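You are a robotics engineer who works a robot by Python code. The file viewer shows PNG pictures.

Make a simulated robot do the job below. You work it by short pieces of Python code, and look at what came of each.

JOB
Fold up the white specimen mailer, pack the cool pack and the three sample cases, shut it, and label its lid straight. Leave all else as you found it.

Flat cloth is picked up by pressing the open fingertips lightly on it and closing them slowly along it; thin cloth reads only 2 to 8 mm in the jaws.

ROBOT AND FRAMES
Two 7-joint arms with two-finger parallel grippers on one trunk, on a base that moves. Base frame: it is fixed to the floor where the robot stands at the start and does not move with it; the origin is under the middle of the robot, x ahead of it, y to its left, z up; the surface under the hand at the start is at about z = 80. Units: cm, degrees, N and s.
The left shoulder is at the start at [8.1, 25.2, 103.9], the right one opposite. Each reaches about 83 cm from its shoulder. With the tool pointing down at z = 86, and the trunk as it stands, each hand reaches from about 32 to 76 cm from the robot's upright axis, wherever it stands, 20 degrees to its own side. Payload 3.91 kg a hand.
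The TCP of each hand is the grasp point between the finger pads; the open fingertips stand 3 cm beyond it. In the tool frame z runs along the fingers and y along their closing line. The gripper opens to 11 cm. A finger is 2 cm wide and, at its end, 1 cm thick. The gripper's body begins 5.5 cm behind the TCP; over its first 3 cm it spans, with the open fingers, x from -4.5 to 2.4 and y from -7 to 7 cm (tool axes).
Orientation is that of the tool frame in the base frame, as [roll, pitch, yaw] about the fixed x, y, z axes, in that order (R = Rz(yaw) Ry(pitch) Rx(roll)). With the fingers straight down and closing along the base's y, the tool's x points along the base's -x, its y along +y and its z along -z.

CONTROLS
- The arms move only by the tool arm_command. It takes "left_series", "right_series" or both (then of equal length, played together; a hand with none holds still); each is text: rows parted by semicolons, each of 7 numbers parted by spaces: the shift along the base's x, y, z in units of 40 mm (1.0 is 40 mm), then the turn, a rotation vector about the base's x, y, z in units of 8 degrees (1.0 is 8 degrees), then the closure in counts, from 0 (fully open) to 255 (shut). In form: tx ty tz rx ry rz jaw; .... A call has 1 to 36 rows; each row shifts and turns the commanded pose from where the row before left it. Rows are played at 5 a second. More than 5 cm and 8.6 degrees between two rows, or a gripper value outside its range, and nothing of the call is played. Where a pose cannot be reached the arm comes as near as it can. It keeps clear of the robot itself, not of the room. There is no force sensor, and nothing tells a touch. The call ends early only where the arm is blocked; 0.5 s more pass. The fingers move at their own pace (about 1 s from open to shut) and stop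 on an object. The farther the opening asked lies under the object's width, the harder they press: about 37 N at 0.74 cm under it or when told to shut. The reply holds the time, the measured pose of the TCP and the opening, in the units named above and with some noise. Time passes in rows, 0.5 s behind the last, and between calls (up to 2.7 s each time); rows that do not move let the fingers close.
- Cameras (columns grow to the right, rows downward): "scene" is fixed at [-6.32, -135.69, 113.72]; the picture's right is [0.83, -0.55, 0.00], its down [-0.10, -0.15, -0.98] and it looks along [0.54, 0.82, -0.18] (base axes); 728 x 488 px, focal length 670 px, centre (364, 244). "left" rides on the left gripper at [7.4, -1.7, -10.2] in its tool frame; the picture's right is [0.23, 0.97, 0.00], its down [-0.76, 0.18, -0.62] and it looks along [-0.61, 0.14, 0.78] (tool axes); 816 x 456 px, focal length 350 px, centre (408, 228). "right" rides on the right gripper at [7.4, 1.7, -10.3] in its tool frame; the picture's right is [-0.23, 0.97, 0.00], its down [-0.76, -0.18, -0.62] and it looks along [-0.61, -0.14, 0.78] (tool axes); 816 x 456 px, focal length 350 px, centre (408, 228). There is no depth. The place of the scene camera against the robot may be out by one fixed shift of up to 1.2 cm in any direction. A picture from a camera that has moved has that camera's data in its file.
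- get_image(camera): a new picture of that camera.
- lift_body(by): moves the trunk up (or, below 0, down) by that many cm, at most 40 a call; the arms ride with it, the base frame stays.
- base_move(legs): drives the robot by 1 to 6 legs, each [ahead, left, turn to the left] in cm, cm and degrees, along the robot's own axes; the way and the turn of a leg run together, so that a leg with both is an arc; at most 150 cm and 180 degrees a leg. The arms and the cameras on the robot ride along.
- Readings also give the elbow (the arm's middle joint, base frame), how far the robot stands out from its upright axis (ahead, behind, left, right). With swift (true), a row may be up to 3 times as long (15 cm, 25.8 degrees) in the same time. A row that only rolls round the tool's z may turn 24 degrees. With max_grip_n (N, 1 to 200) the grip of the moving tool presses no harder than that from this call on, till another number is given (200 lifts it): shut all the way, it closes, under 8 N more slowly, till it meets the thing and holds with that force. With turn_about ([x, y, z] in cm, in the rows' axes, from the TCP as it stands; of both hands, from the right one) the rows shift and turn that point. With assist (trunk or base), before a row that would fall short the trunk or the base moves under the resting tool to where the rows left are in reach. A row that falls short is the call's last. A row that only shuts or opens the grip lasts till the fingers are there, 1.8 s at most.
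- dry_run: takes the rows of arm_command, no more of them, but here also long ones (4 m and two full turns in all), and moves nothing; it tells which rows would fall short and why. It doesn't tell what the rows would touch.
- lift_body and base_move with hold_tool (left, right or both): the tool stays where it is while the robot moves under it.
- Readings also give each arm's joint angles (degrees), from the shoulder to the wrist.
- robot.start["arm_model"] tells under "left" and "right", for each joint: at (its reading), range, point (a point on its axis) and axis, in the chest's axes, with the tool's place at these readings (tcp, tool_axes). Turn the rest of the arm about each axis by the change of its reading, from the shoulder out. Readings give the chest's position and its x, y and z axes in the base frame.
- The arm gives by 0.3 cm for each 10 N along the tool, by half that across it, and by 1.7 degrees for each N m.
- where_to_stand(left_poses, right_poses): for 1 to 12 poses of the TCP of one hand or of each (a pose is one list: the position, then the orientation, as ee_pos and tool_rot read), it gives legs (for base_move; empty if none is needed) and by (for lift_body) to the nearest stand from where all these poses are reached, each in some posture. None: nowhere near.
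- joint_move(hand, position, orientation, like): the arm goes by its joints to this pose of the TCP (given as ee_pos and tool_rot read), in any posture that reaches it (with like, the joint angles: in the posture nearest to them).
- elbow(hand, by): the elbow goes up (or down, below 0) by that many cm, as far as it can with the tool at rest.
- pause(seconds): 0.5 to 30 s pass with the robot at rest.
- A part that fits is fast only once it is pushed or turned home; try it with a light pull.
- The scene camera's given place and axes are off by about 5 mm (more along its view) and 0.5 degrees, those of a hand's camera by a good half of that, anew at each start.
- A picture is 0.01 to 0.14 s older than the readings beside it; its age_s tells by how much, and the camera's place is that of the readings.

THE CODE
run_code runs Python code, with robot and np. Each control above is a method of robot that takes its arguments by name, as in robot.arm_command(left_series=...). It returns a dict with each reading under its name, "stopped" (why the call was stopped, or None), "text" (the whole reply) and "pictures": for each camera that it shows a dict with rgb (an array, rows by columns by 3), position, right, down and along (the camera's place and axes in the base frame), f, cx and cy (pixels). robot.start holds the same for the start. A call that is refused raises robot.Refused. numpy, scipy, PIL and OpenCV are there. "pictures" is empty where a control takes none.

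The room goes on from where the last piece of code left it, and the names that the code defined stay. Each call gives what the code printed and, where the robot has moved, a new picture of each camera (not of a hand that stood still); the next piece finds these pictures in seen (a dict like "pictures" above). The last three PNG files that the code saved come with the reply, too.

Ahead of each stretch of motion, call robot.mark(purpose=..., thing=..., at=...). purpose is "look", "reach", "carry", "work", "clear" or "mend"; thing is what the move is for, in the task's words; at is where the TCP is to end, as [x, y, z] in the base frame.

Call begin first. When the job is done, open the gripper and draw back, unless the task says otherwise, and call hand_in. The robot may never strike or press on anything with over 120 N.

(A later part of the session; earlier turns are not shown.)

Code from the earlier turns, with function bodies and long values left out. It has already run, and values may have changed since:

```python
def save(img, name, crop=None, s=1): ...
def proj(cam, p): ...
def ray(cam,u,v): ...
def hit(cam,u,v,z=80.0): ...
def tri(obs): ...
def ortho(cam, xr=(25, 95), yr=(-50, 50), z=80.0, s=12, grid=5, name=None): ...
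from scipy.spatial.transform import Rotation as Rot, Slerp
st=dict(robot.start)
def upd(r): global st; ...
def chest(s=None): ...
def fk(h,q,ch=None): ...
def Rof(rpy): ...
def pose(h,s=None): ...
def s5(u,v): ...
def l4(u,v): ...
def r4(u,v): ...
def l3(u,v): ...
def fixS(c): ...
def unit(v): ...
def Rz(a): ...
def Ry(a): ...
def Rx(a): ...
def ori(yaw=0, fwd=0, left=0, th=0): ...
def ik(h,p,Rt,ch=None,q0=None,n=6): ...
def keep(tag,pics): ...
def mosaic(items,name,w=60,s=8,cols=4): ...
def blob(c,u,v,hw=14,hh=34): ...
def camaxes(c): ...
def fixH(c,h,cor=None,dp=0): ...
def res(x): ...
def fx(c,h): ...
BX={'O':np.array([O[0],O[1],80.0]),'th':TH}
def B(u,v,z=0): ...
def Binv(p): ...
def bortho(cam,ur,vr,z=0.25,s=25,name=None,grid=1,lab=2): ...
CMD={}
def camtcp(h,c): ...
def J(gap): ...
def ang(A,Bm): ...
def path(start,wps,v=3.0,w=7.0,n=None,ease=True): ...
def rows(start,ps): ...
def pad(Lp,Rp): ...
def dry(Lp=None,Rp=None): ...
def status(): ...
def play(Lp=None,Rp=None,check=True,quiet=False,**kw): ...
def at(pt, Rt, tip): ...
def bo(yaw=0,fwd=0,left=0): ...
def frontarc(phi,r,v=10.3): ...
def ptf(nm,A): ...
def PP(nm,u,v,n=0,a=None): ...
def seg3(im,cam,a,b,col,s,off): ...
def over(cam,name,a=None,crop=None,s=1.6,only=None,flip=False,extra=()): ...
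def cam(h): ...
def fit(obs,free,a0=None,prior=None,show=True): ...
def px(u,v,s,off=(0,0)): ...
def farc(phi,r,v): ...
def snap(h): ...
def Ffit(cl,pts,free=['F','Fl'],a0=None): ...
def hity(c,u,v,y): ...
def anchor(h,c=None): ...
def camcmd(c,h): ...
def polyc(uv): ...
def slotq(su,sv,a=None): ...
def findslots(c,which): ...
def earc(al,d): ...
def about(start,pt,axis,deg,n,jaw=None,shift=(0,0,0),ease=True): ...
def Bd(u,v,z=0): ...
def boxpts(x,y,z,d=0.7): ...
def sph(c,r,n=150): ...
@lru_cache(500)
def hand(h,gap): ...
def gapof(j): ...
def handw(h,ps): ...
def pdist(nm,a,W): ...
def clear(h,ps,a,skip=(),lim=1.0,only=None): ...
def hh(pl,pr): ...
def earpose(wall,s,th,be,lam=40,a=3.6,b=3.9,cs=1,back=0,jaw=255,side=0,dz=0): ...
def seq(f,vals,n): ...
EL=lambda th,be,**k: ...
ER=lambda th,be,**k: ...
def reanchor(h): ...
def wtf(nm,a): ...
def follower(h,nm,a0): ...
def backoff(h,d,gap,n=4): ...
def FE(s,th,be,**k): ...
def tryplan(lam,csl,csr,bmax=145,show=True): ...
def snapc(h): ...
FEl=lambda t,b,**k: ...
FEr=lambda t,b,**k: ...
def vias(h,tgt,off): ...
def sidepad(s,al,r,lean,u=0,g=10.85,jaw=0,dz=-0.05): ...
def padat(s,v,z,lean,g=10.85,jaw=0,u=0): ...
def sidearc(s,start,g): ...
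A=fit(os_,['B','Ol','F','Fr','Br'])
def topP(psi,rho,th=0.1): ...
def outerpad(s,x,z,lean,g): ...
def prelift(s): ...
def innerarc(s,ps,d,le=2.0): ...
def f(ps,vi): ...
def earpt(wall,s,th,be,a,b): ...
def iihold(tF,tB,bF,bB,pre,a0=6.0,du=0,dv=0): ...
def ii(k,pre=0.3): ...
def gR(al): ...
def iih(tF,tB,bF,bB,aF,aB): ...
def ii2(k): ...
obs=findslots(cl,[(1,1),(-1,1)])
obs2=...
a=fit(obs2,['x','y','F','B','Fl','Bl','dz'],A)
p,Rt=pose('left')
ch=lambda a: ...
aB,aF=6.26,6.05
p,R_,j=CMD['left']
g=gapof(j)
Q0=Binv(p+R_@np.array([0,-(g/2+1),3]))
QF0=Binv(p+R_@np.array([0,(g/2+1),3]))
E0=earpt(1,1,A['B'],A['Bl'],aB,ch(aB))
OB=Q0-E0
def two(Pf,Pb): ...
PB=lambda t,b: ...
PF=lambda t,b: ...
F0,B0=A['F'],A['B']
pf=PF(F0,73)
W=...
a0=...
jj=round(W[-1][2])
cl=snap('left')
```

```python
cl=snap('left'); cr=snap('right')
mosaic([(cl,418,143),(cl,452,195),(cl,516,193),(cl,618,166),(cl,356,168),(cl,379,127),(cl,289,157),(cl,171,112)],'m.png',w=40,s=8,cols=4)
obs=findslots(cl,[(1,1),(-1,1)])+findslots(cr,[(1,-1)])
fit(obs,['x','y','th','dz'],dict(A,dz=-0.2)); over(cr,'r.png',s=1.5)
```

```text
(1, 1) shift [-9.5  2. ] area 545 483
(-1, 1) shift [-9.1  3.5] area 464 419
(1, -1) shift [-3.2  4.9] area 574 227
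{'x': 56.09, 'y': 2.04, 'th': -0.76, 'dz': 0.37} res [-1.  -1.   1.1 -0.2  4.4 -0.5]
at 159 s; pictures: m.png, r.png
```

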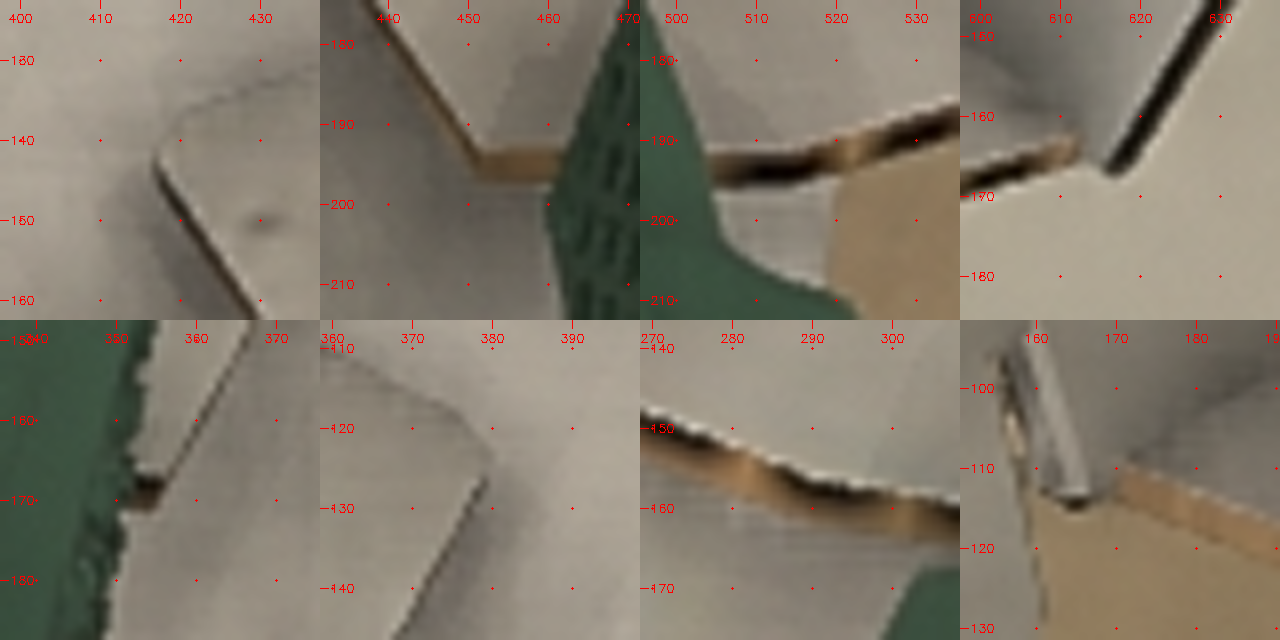

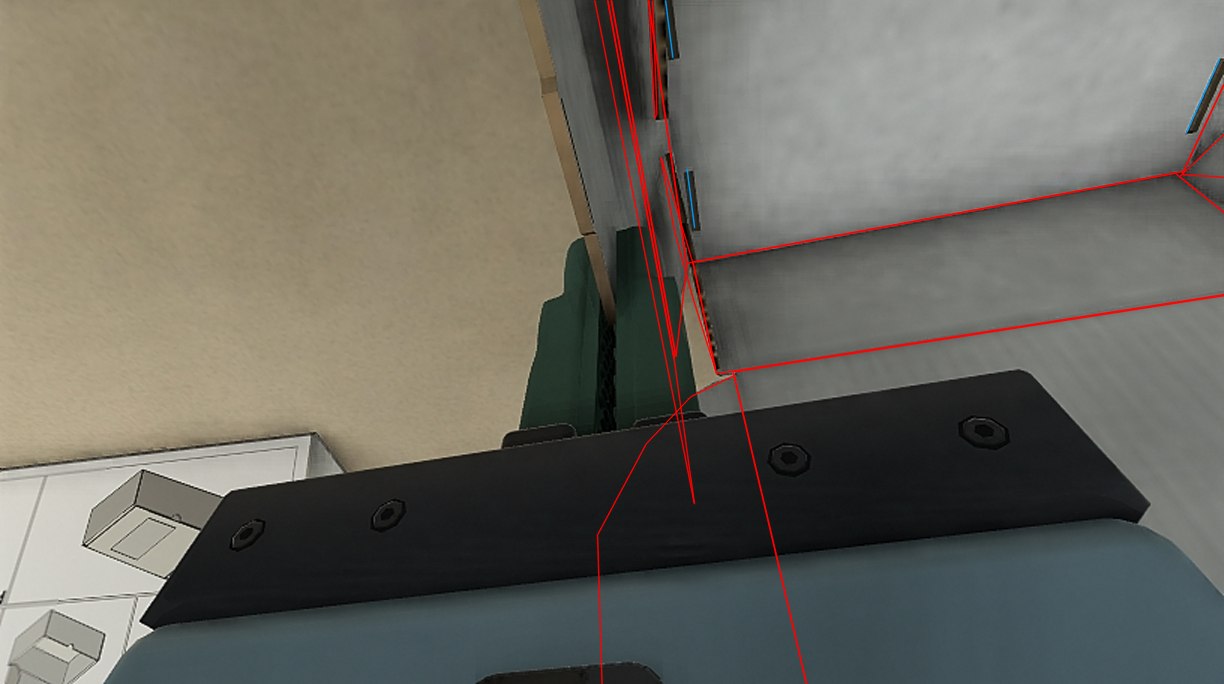

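```python
BX['th']=-0.9
obs2=obs[:2]+[(cl,'Bl',(13.3,18.9),(356,166.7)),(cl,'Bl',(8.3,18.9),(379.5,124.5)),(cl,'Fl',(-8.3,18.9),(417,142.5)),(cl,'Fl',(-13.3,18.9),(451.7,193)),(cl,'Fl',(-14.5,16.5),(516,193.2)),(cl,'Bl',(14.5,16.5),(289,156)),
 (cl,'Bl',(14.85,11.75),(171,109.5)),(cl,'F',(-15,11.7),(615.3,166.3))]
a=fit(obs2,['x','y','th','F','B','Fl','Bl','dz'],dict(A,dz=0)); print(BX)
over(cl,'l.png',a,crop=(150,0,720,300),s=2.4)
def tips(a,cm=False):
    p,Rt=pose('left'); g=st['left_finger_gap']
    for nm,sg in(('Fl',1),('Bl',-1)):
        Rm,t=ptf(nm,a)
        for off in(0,1.0):
            q=Binv(p+Rt@np.array([0,sg*(g/2+off),3])); l=Rm.T@(q-t); print(nm,off,'box',q.round(2),'a %.2f b %.2f n %.2f'%(l[1]-11.7,abs(l[0])-7.6,l[2]),'chamfer b %.2f'%(6.9-0.5*(l[1]-11.7-4.8)))
tips(a)
```

```text
{'x': 56.02, 'y': 2.29, 'th': -1.0, 'F': 73.55, 'B': 78.61, 'Fl': 72.17, 'Bl': 76.65, 'dz': -0.22} res [ 1.1  0.6 -1.5  1.3 -0.8  0.   0.6 -0.1 -0.6  0.1  1.3  0.4 -1.8 -1.
  2.8  0.3 -1.5 -0.6  0.8 -0.5]
{'O': array([56.01669942,  2.29339874, 80.        ]), 'th': np.float64(-0.9998853223688887)}
Fl 0 box [-3.01 13.09  7.66] a 6.70 b 6.11 n 0.69 chamfer b 5.95
Fl 1.0 box [-4.   13.17  7.7 ] a 5.83 b 6.43 n 0.33 chamfer b 6.39
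Bl 0 box [ 1.87 12.74  7.45] a 7.15 b 6.24 n 0.63 chamfer b 5.73
Bl 1.0 box [ 2.87 12.66  7.41] a 6.17 b 6.40 n 0.47 chamfer b 6.21
at 159 s; pictures: l.png
```

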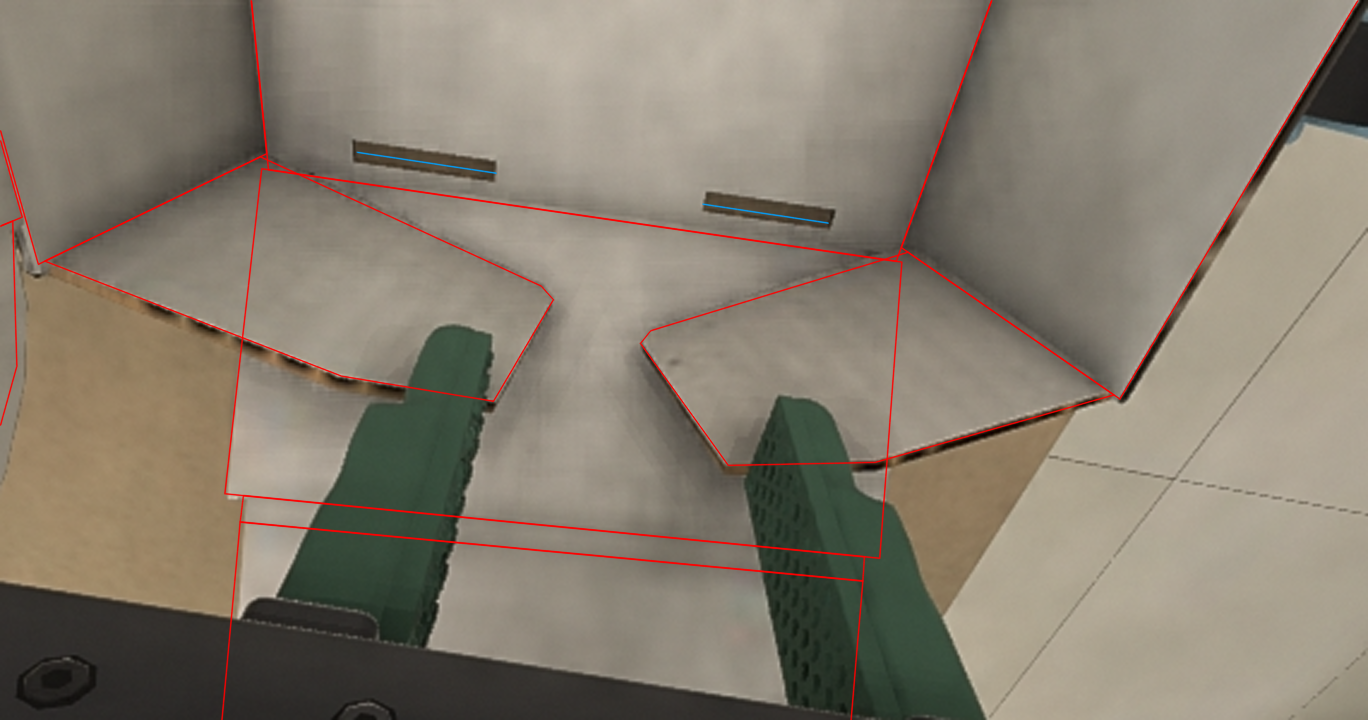

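```python
def setup_ii(a,aF,aB,end):
    global II
    p,R_,j=CMD['left']; g=gapof(j)
    II=dict(QB=Binv(p+R_@np.array([0,-(g/2+1),3])),QF=Binv(p+R_@np.array([0,(g/2+1),3])),S0=np.array([a['F'],a['B'],a['Fl'],a['Bl']]),S1=np.array(end,float),aF=aF,aB=aB)
def ii3(k,dzF=0,dzB=0):
    s0=II['S0']; s=s0+(II['S1']-s0)*k; aF,aB=II['aF'],II['aB']
    return two(II['QF']+earpt(-1,1,s[0],s[2],aF,ch(aF))-earpt(-1,1,s0[0],s0[2],aF,ch(aF))+[0,0,dzF],II['QB']+earpt(1,1,s[1],s[3],aB,ch(aB))-earpt(1,1,s0[1],s0[3],aB,ch(aB))+[0,0,dzB])
A.update({k:a[k] for k in('F','B','Fl','Bl')})
setup_ii(A,5.83,6.17,(88.5,88,79,80))
W=[ii3(k/8,dzB=-0.01*k) for k in range(1,6)]
print([round(gapof(w[2]),2) for w in W])
robot.mark(purpose='work',thing='mailer front and back walls',at=[float(x) for x in ii3(1)[0]])
play(W,None)
A.update(zip(('F','B','Fl','Bl'),II['S0']+(II['S1']-II['S0'])*5/8))
cl=snap('left'); over(cl,'l.png',dict(A,dz=-0.2),crop=(150,0,720,300),s=2.4)
```

```text
[4.6, 4.1, 3.7, 3.3, 2.9]
left box [-0.43 12.58  9.93] err [-0.13 -0.01  0.31] rot [ 0.5 -0.  -0.3] gap 2.83 q [132.5, 28.7, -125.5, 104.7, -77.9, 62.3, -27.1] elb [44.23, 38.78, 123.49]
right box [  0.17 -14.78  14.95] err [ 0.06 -0.12 -0.06] rot [ 0.1  0.3 -0.3] gap 0.23 q [117.6, 32.6, -96.8, 105.4, 91.2, -84.2, 72.1] elb [44.3, -40.61, 116.98]
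t 160.4 chest [12.63, 0.02, 116.65]
at 160 s; pictures: scene, left, l.png
```

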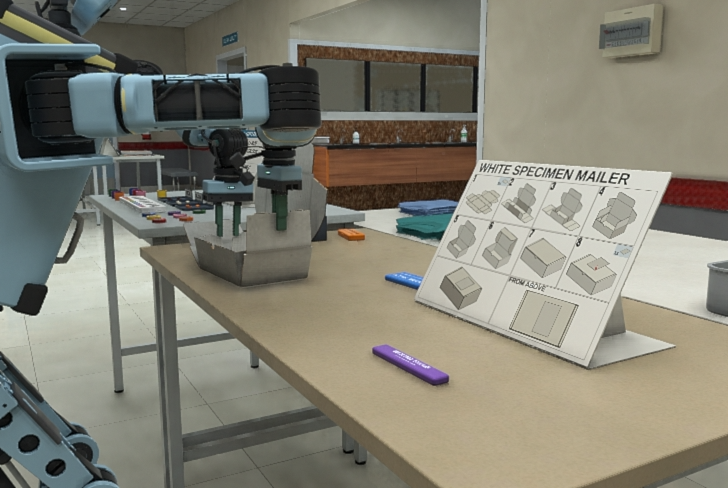

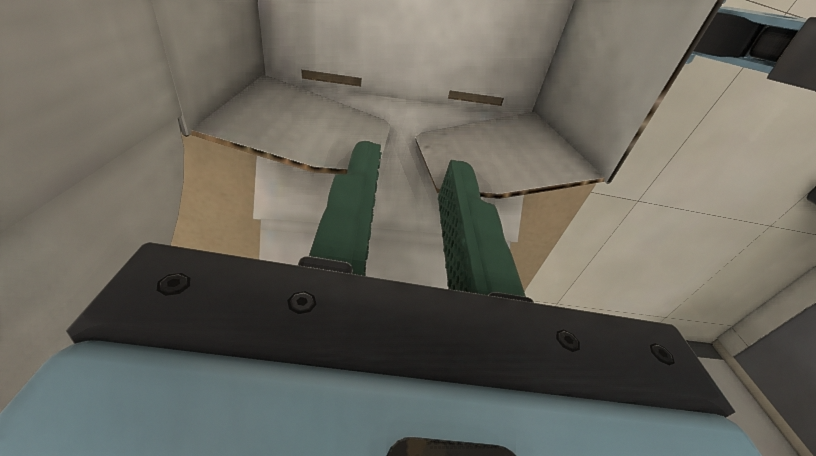

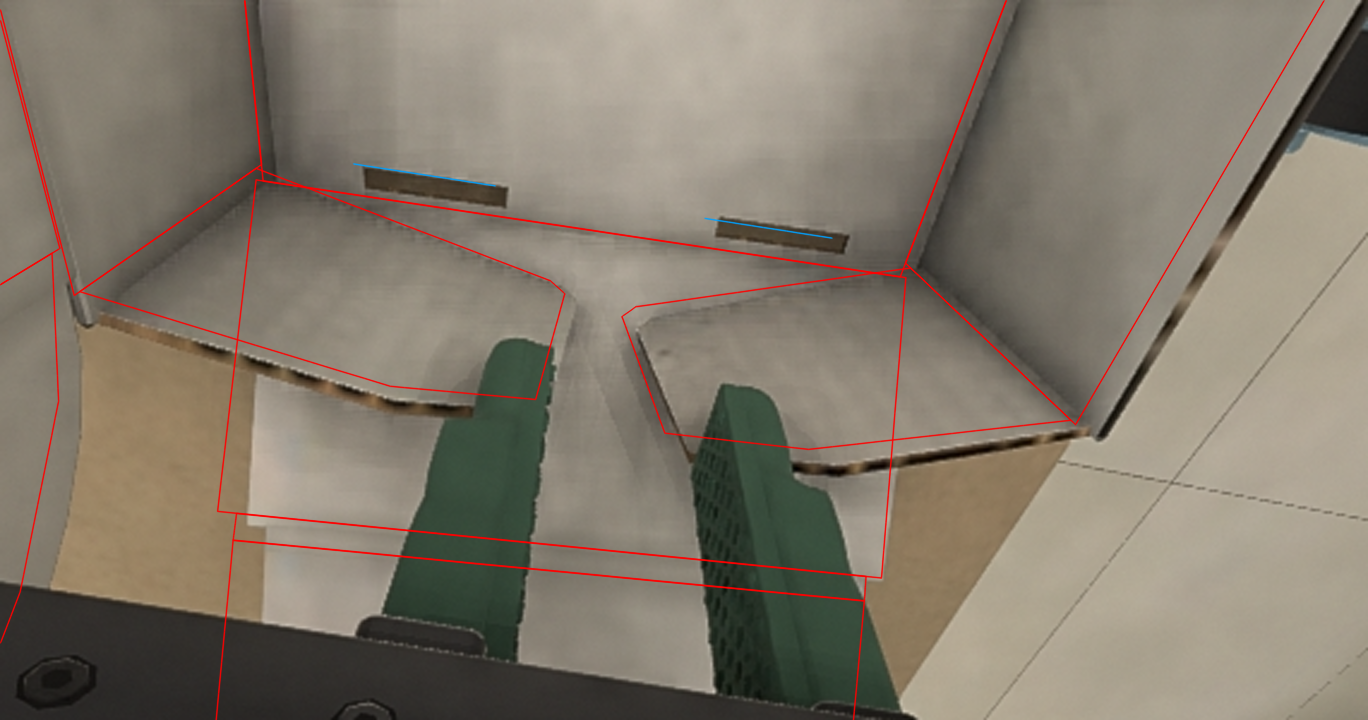

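```python
cl=snap('left'); cr=snap('right')
mosaic([(cl,416,138),(cl,438,192),(cl,498,196),(cl,608,181),(cl,340,172),(cl,390,127),(cl,315,169),(cl,192,132)],'m.png',w=40,s=8,cols=4)
obs=findslots(cl,[(1,1),(-1,1)]); over(cr,'r.png',s=1.5)
```

```text
(1, 1) shift [4.8 4.2] area 528 486
(-1, 1) shift [15.5  7.7] area 810 413
at 160 s; pictures: m.png, r.png
```

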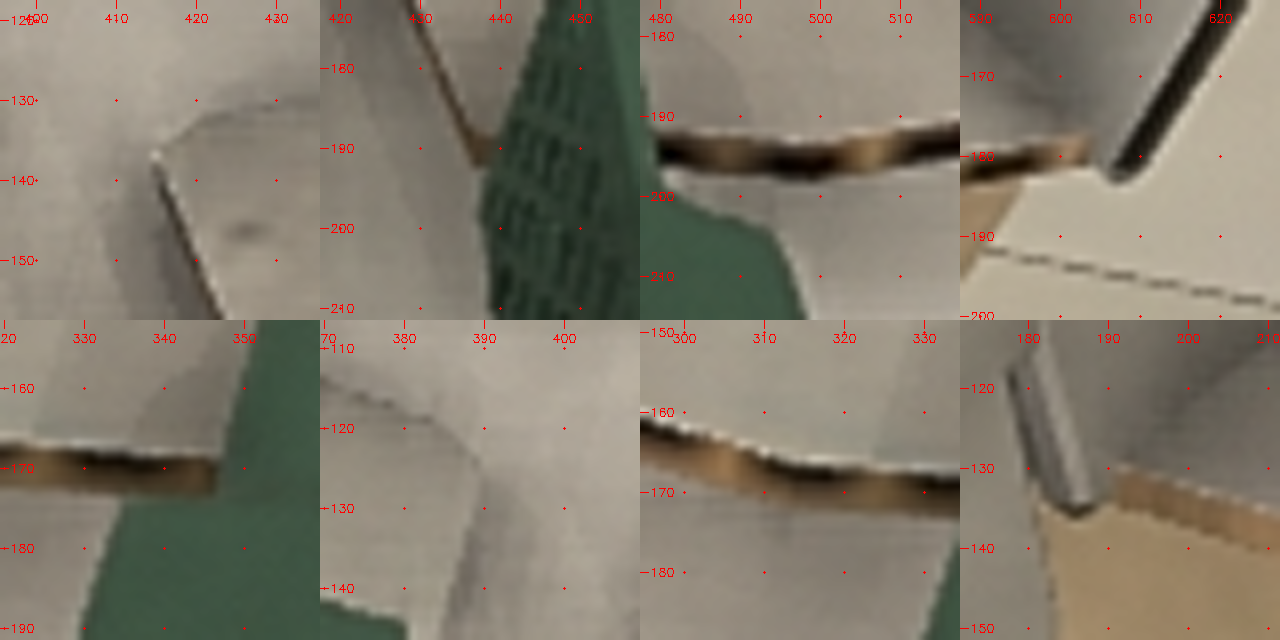

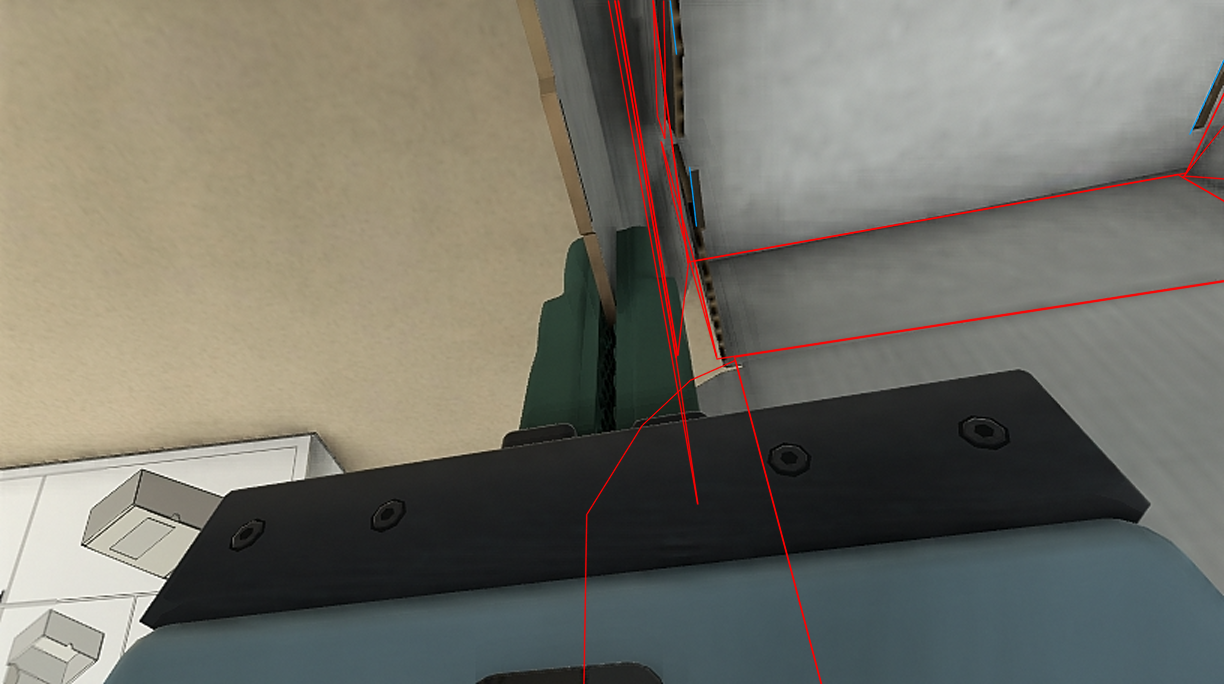

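```python
obs2=[(cl,'base',(5.6,11.38),(301.3,73.6)),(cl,'base',(2.45,11.38),(361,81.6)),(cl,'base',(-2.45,11.38),(448.5,94)),(cl,'base',(-5.6,11.38),(503,101.2)),
 (cl,'Bl',(8.3,18.9),(389.5,125.5)),(cl,'Fl',(-8.3,18.9),(415,137)),(cl,'Fl',(-13.3,18.9),(437.7,188)),(cl,'Fl',(-14.5,16.5),(498,193.3)),(cl,'Bl',(14.5,16.5),(314,165.8)),
 (cl,'Bl',(14.85,11.75),(191.5,129.5)),(cl,'F',(-15,11.7),(605.5,182)),(cl,'Bl',[(14.5,16.5),(13.3,18.9)],(346,168.6))]
a=fit(obs2,['x','y','th','F','B','Fl','Bl','dz'],dict(A,dz=-0.1)); print(BX)
over(cl,'l.png',a,crop=(150,0,720,300),s=2.4); tips(a)
print('R pinch in box',Binv(pose('right')[0]))
cs=fx(robot.get_image(camera='scene')['pictures']['scene'],'scene'); over(cs,'s.png',dict(a,Or=70,Ir=18,dz=0),crop=(140,100,430,320),s=4.0)
```

```text
{'x': 55.8, 'y': 2.5, 'th': -0.56, 'F': 81.23, 'B': 83.19, 'Fl': 76.31, 'Bl': 79.49, 'dz': -0.17} res [ 1.4 -0.   0.3  0.5 -0.8  0.7 -2.5  1.2  0.5  0.4 -0.2  0.5 -0.5 -0.5
 -0.4  0.   1.8  0.2 -1.6 -0.6  1.6 -1.6 -0.2]
{'O': array([55.80245848,  2.49696851, 80.        ]), 'th': np.float64(-0.5566130980196181)}
Fl 0 box [-1.64 12.52  6.99] a 6.95 b 6.02 n 0.85 chamfer b 5.82
Fl 1.0 box [-2.64 12.6   7.03] a 6.02 b 6.21 n 0.54 chamfer b 6.29
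Bl 0 box [ 1.18 12.31  6.88] a 7.18 b 6.09 n 0.71 chamfer b 5.71
Bl 1.0 box [ 2.18 12.24  6.84] a 6.19 b 6.17 n 0.60 chamfer b 6.20
R pinch in box [  0.27312758 -14.9850223   14.95      ]
at 160 s; pictures: l.png, s.png
```

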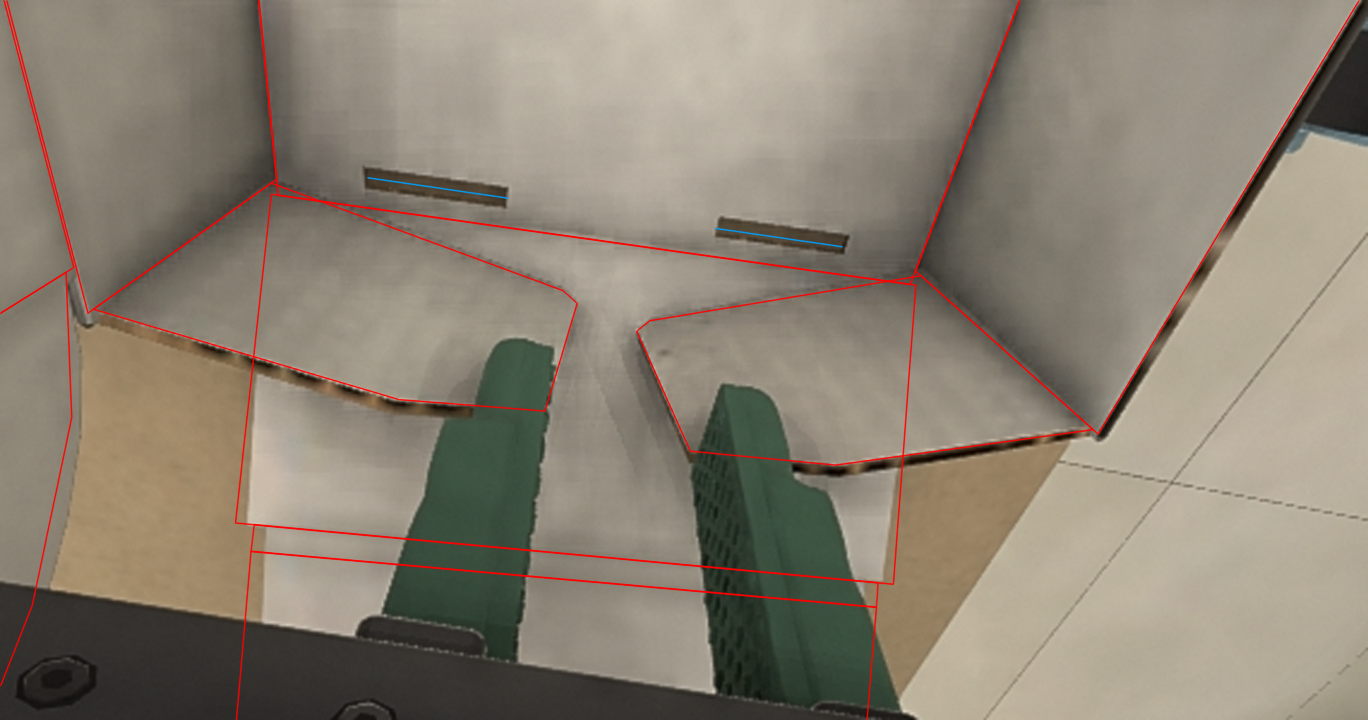

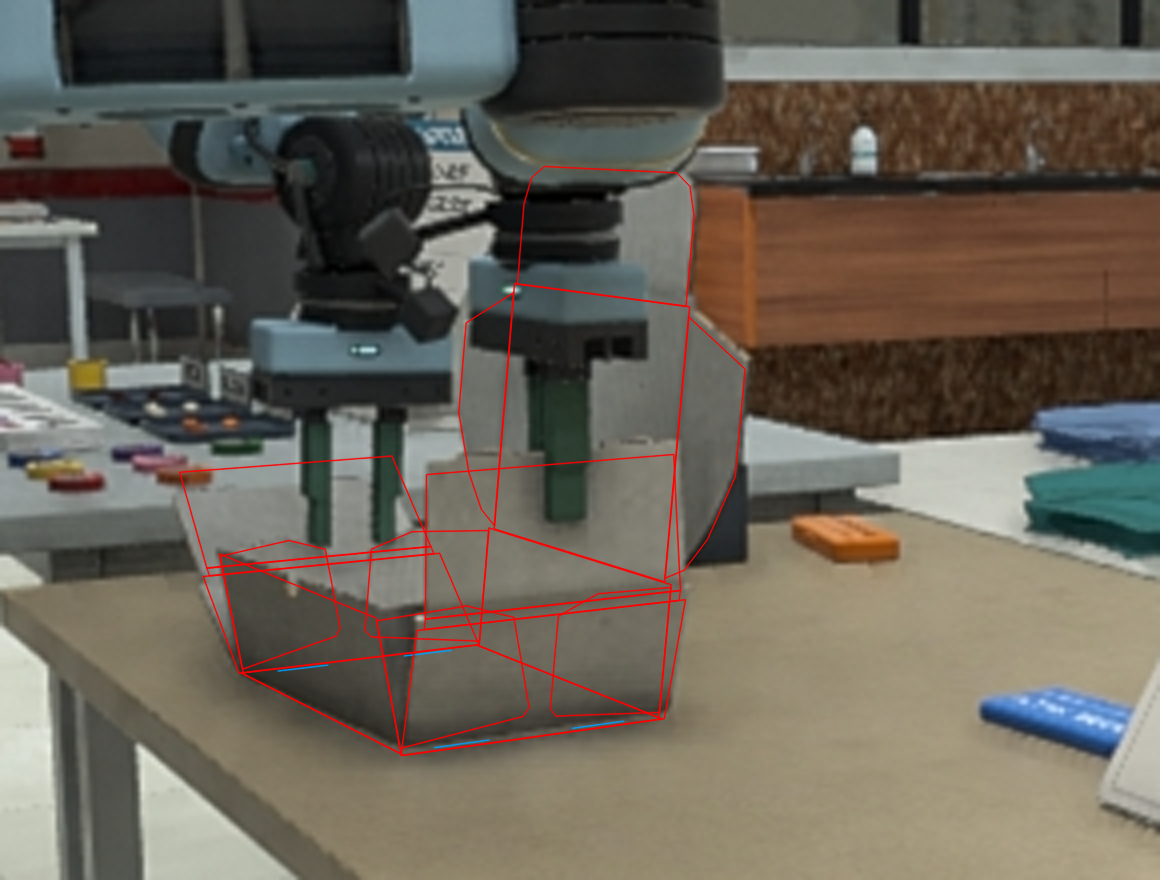

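```python
A.update({k:a[k] for k in('F','B','Fl','Bl')}); A.update(Or=70,Ir=18,Ol=36)
setup_ii(A,6.02,6.19,(88,88.3,77.5,80))
def leanit(w,le):
    c=w[0]+w[1]@np.array([-0.65,0,3]); Q=Rot.from_rotvec(w[1][:,1]*np.radians(le)).as_matrix()
    return [c+Q@(w[0]-c),Q@w[1],w[2]]
w=leanit(ii3(0),14); print(w[1][:,2], Binv(w[0]))
W=[leanit(ii3(0),le) for le in(3,8,12)]
for w in W: w[2]=CMD['left'][2]
W+=[leanit(ii3(k/4),14) for k in range(1,5)]
print([round(gapof(w[2]),2) for w in W], clear('left',W[-1],dict(A,F=88,B=88),lim=1.5), clear('right',CMD['right'],dict(A,F=88,B=88),lim=1.5,skip=('Ir',)),dry(W,None))
```

```text
[-0.05718628 -0.2381606  -0.96954075] [ 0.0668548  13.13742646  9.69263425]
[2.9, 2.9, 2.9, 2.5, 2.2, 1.8, 1.5] [('f+', 'Fl', -0.0), ('f+', 'Bl', 1.3), ('f-', 'Bl', 0.0)] [] every row is in reach
at 160 s; pictures: scene
```

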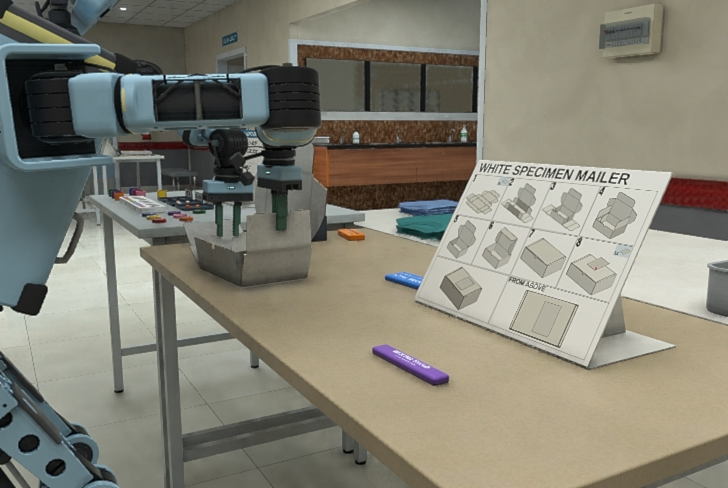

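```python
robot.mark(purpose='work',thing='mailer front and back walls',at=[float(x) for x in W[-1][0]])
play(W,None)
A.update(zip(('F','B','Fl','Bl'),II['S1']))
cl=snap('left'); over(cl,'l.png',dict(A,dz=-0.2),crop=(150,0,720,300),s=2.4)
cr=snap('right'); over(cr,'r.png',s=1.5)
cs=fx(robot.get_image(camera='scene')['pictures']['scene'],'scene'); over(cs,'s.png',crop=(140,100,430,320),s=4.0)
```

```text
left box [ 0.14 13.06  9.58] err [0.01 0.   0.44] rot [-0.1 -0.4 -0.1] gap 1.4 q [128.1, 38.7, -121.5, 106.2, -75.7, 54.0, -36.3] elb [41.99, 43.84, 120.53]
right box [  0.26 -14.99  14.95] err [ 0.05 -0.12 -0.06] rot [ 0.1  0.2 -0.3] gap 0.23 q [117.6, 32.6, -96.8, 105.4, 91.2, -84.3, 72.1] elb [44.3, -40.61, 116.98]
t 162.3 chest [12.63, 0.02, 116.65]
at 162 s; pictures: scene, left, l.png, r.png, s.png
```

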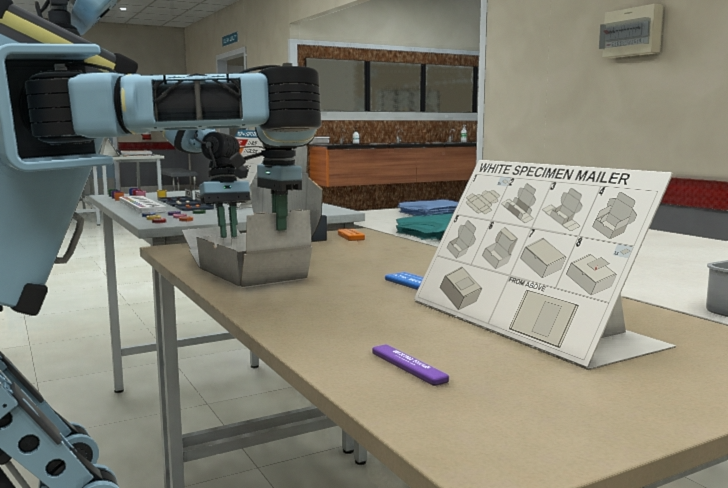

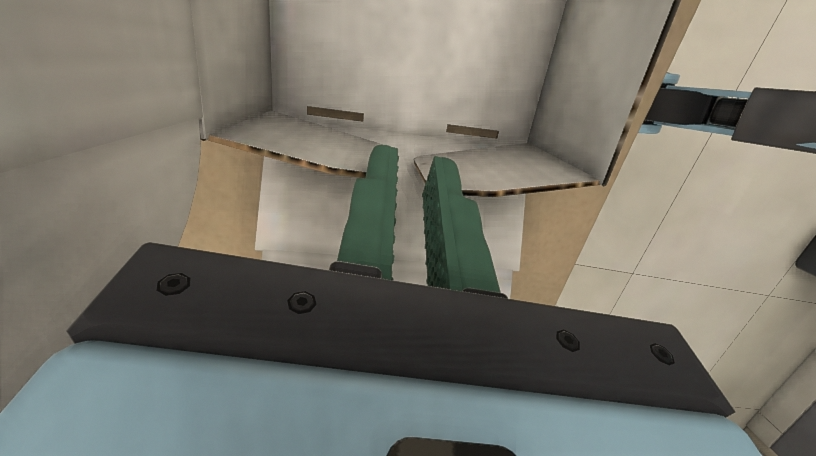

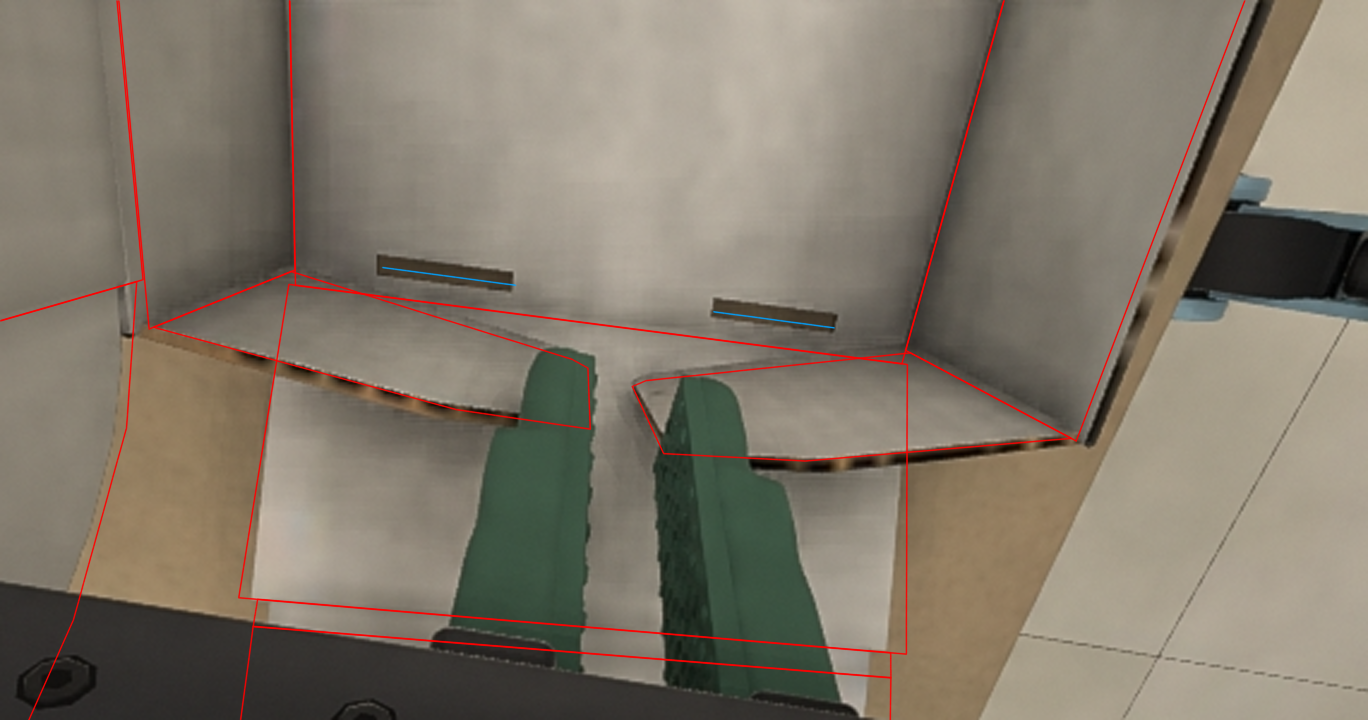

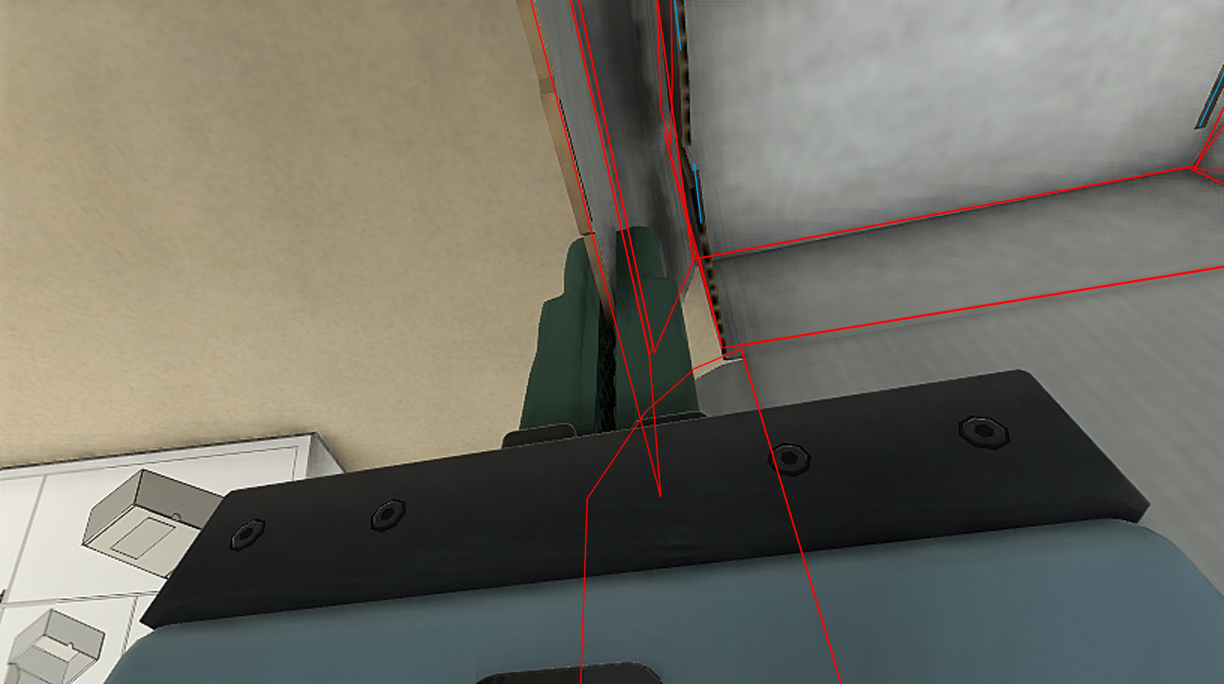

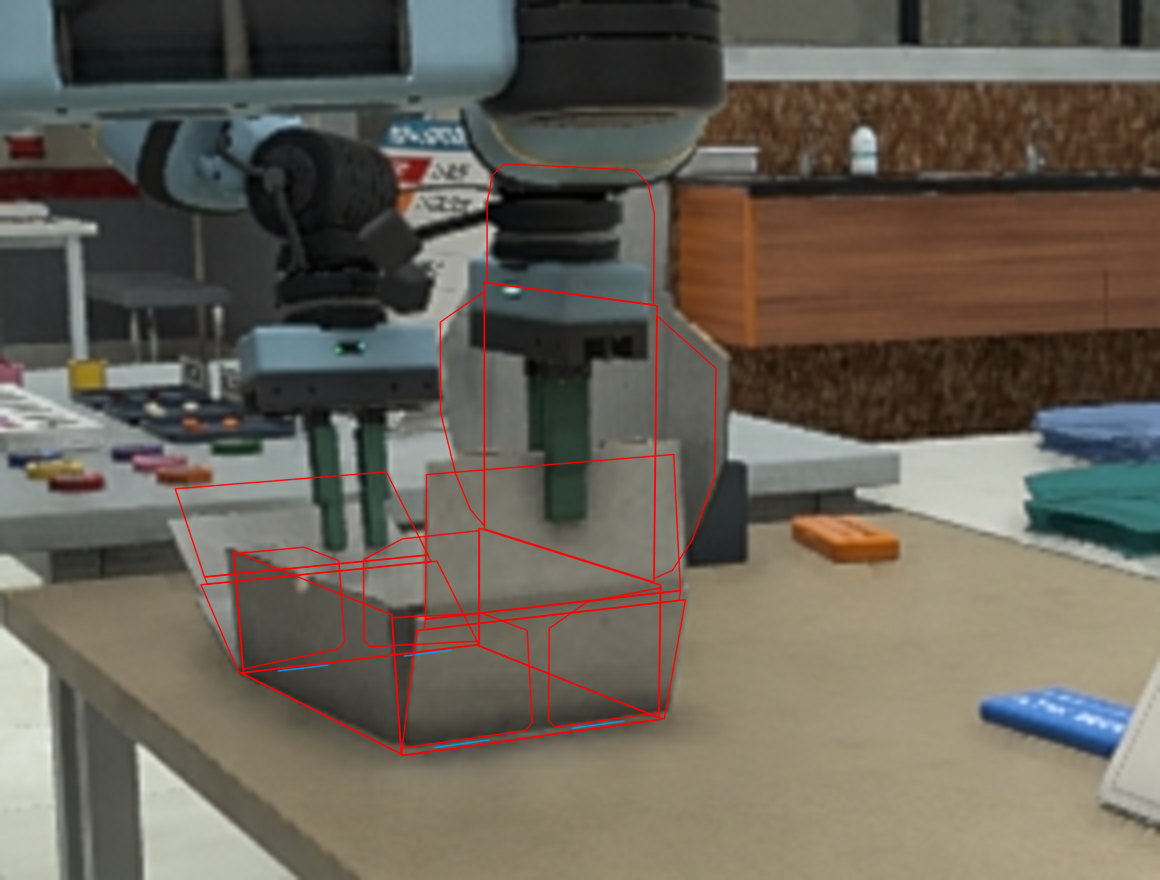

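```python
A.update(F=86.7,B=86.7,Fr=84,Br=84,Ol=26)
def tipin(s,x,z,lean,g,u=-0.4):
    # pose with the inner finger's pad edge at x (inward from the side's base crease) and height z
    Rt=bo(0,0,-s*lean); return [at(B(u,s*(12.05-x),z),Rt,[0,-s*g/2,3]),Rt,J(g)]
def Cpt(Or,ps,rho=5.0,out=0.15):
    o=np.radians(Or); t=np.radians(Or+ps)
    return np.array([-8.1*np.cos(o)-rho*np.cos(t)-out*np.sin(t),0.15+8.1*np.sin(o)+rho*np.sin(t)-out*np.cos(t)])
print(Cpt(41,45),Cpt(41,45,7.35))
p,R_,j=CMD['right']
W=[[p+[0,-0.3,-0.2],R_,J(2.5)],[p+[0,-1.0,-0.1],R_,J(5)]]
W+=path(W[-1],[tipin(-1,-2.2,14.6,8,7.0),tipin(-1,-6.6,14.6,22,6.5),tipin(-1,-8.9,13.0,33,6.0),tipin(-1,-8.6,11.2,38,6.0)],v=2.6,w=6)
a41=dict(A,Or=41,Sr=2,Ir=43)
for w in W: print(Binv(w[0]).round(1),round(gapof(w[2]),1),clear('right',w,a41,lim=1.0))
print(dry(None,W))
```

```text
[-6.61156458 10.44143492] [-6.77549229 12.78571043]
[  0.2 -15.2  14.8] 2.5 []
[  0.2 -15.9  14.9] 5.0 [('f-', 'Ir', -0.1)]
[ -0.1 -16.6  16. ] 5.7 [('f-', 'Ir', 0.5)]
[ -0.4 -18.2  17.1] 7.0 []
[ -0.4 -20.   16.9] 6.8 []
[ -0.4 -21.9  16.5] 6.6 []
[ -0.4 -23.4  15.9] 6.4 []
[ -0.4 -24.8  14.7] 6.1 []
[ -0.4 -25.1  13. ] 6.0 []
[ -0.4 -24.9  11.7] 6.0 []
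every row is in reach
at 162 s; pictures: scene
```

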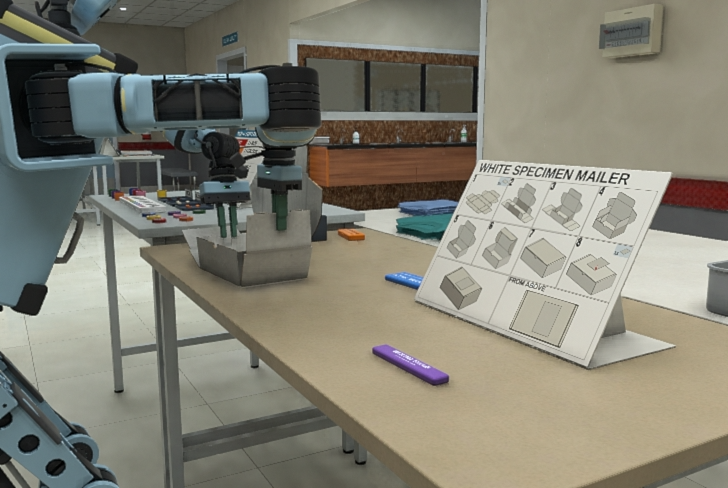

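```python
W=[[p+[0,-0.4,-0.2],R_,J(2.5)],[p+[0,-1.2,-0.1],R_,J(5)]]
W+=path(W[-1][:2]+[J(6)],[tipin(-1,-2.6,14.7,8,6.0),tipin(-1,-6.6,14.7,22,6.0),tipin(-1,-8.9,13.0,33,6.0),tipin(-1,-8.6,11.2,38,6.0)],v=2.6,w=6)
robot.mark(purpose='reach',thing='mailer right inner wall',at=[float(x) for x in W[-1][0]])
play(None,W)
A.update(Or=41,Sr=2,Ir=43)
cl=snap('left'); over(cl,'l.png',dict(A,dz=-0.2),crop=(150,0,720,300),s=2.4)
cr=snap('right'); over(cr,'r.png',s=1.5)
cs=fx(robot.get_image(camera='scene')['pictures']['scene'],'scene'); over(cs,'s.png',crop=(140,100,430,320),s=4.0)
```

```text
left box [ 0.12 13.01  9.59] err [-0.01 -0.04  0.45] rot [-0.  -0.4 -0.1] gap 1.41 q [129.5, 38.3, -122.8, 106.5, -75.0, 53.2, -36.3] elb [41.7, 43.62, 121.04]
right box [ -0.25 -24.84  11.6 ] err [ 0.15  0.02 -0.12] rot [ 0.1 -0.1  0.3] gap 5.99 q [100.6, 62.7, -87.7, 107.5, 111.6, -57.1, 34.2] elb [32.06, -53.63, 111.3]
t 164.8 chest [12.71, -0.04, 116.48]
at 165 s; pictures: scene, right, l.png, r.png, s.png
```

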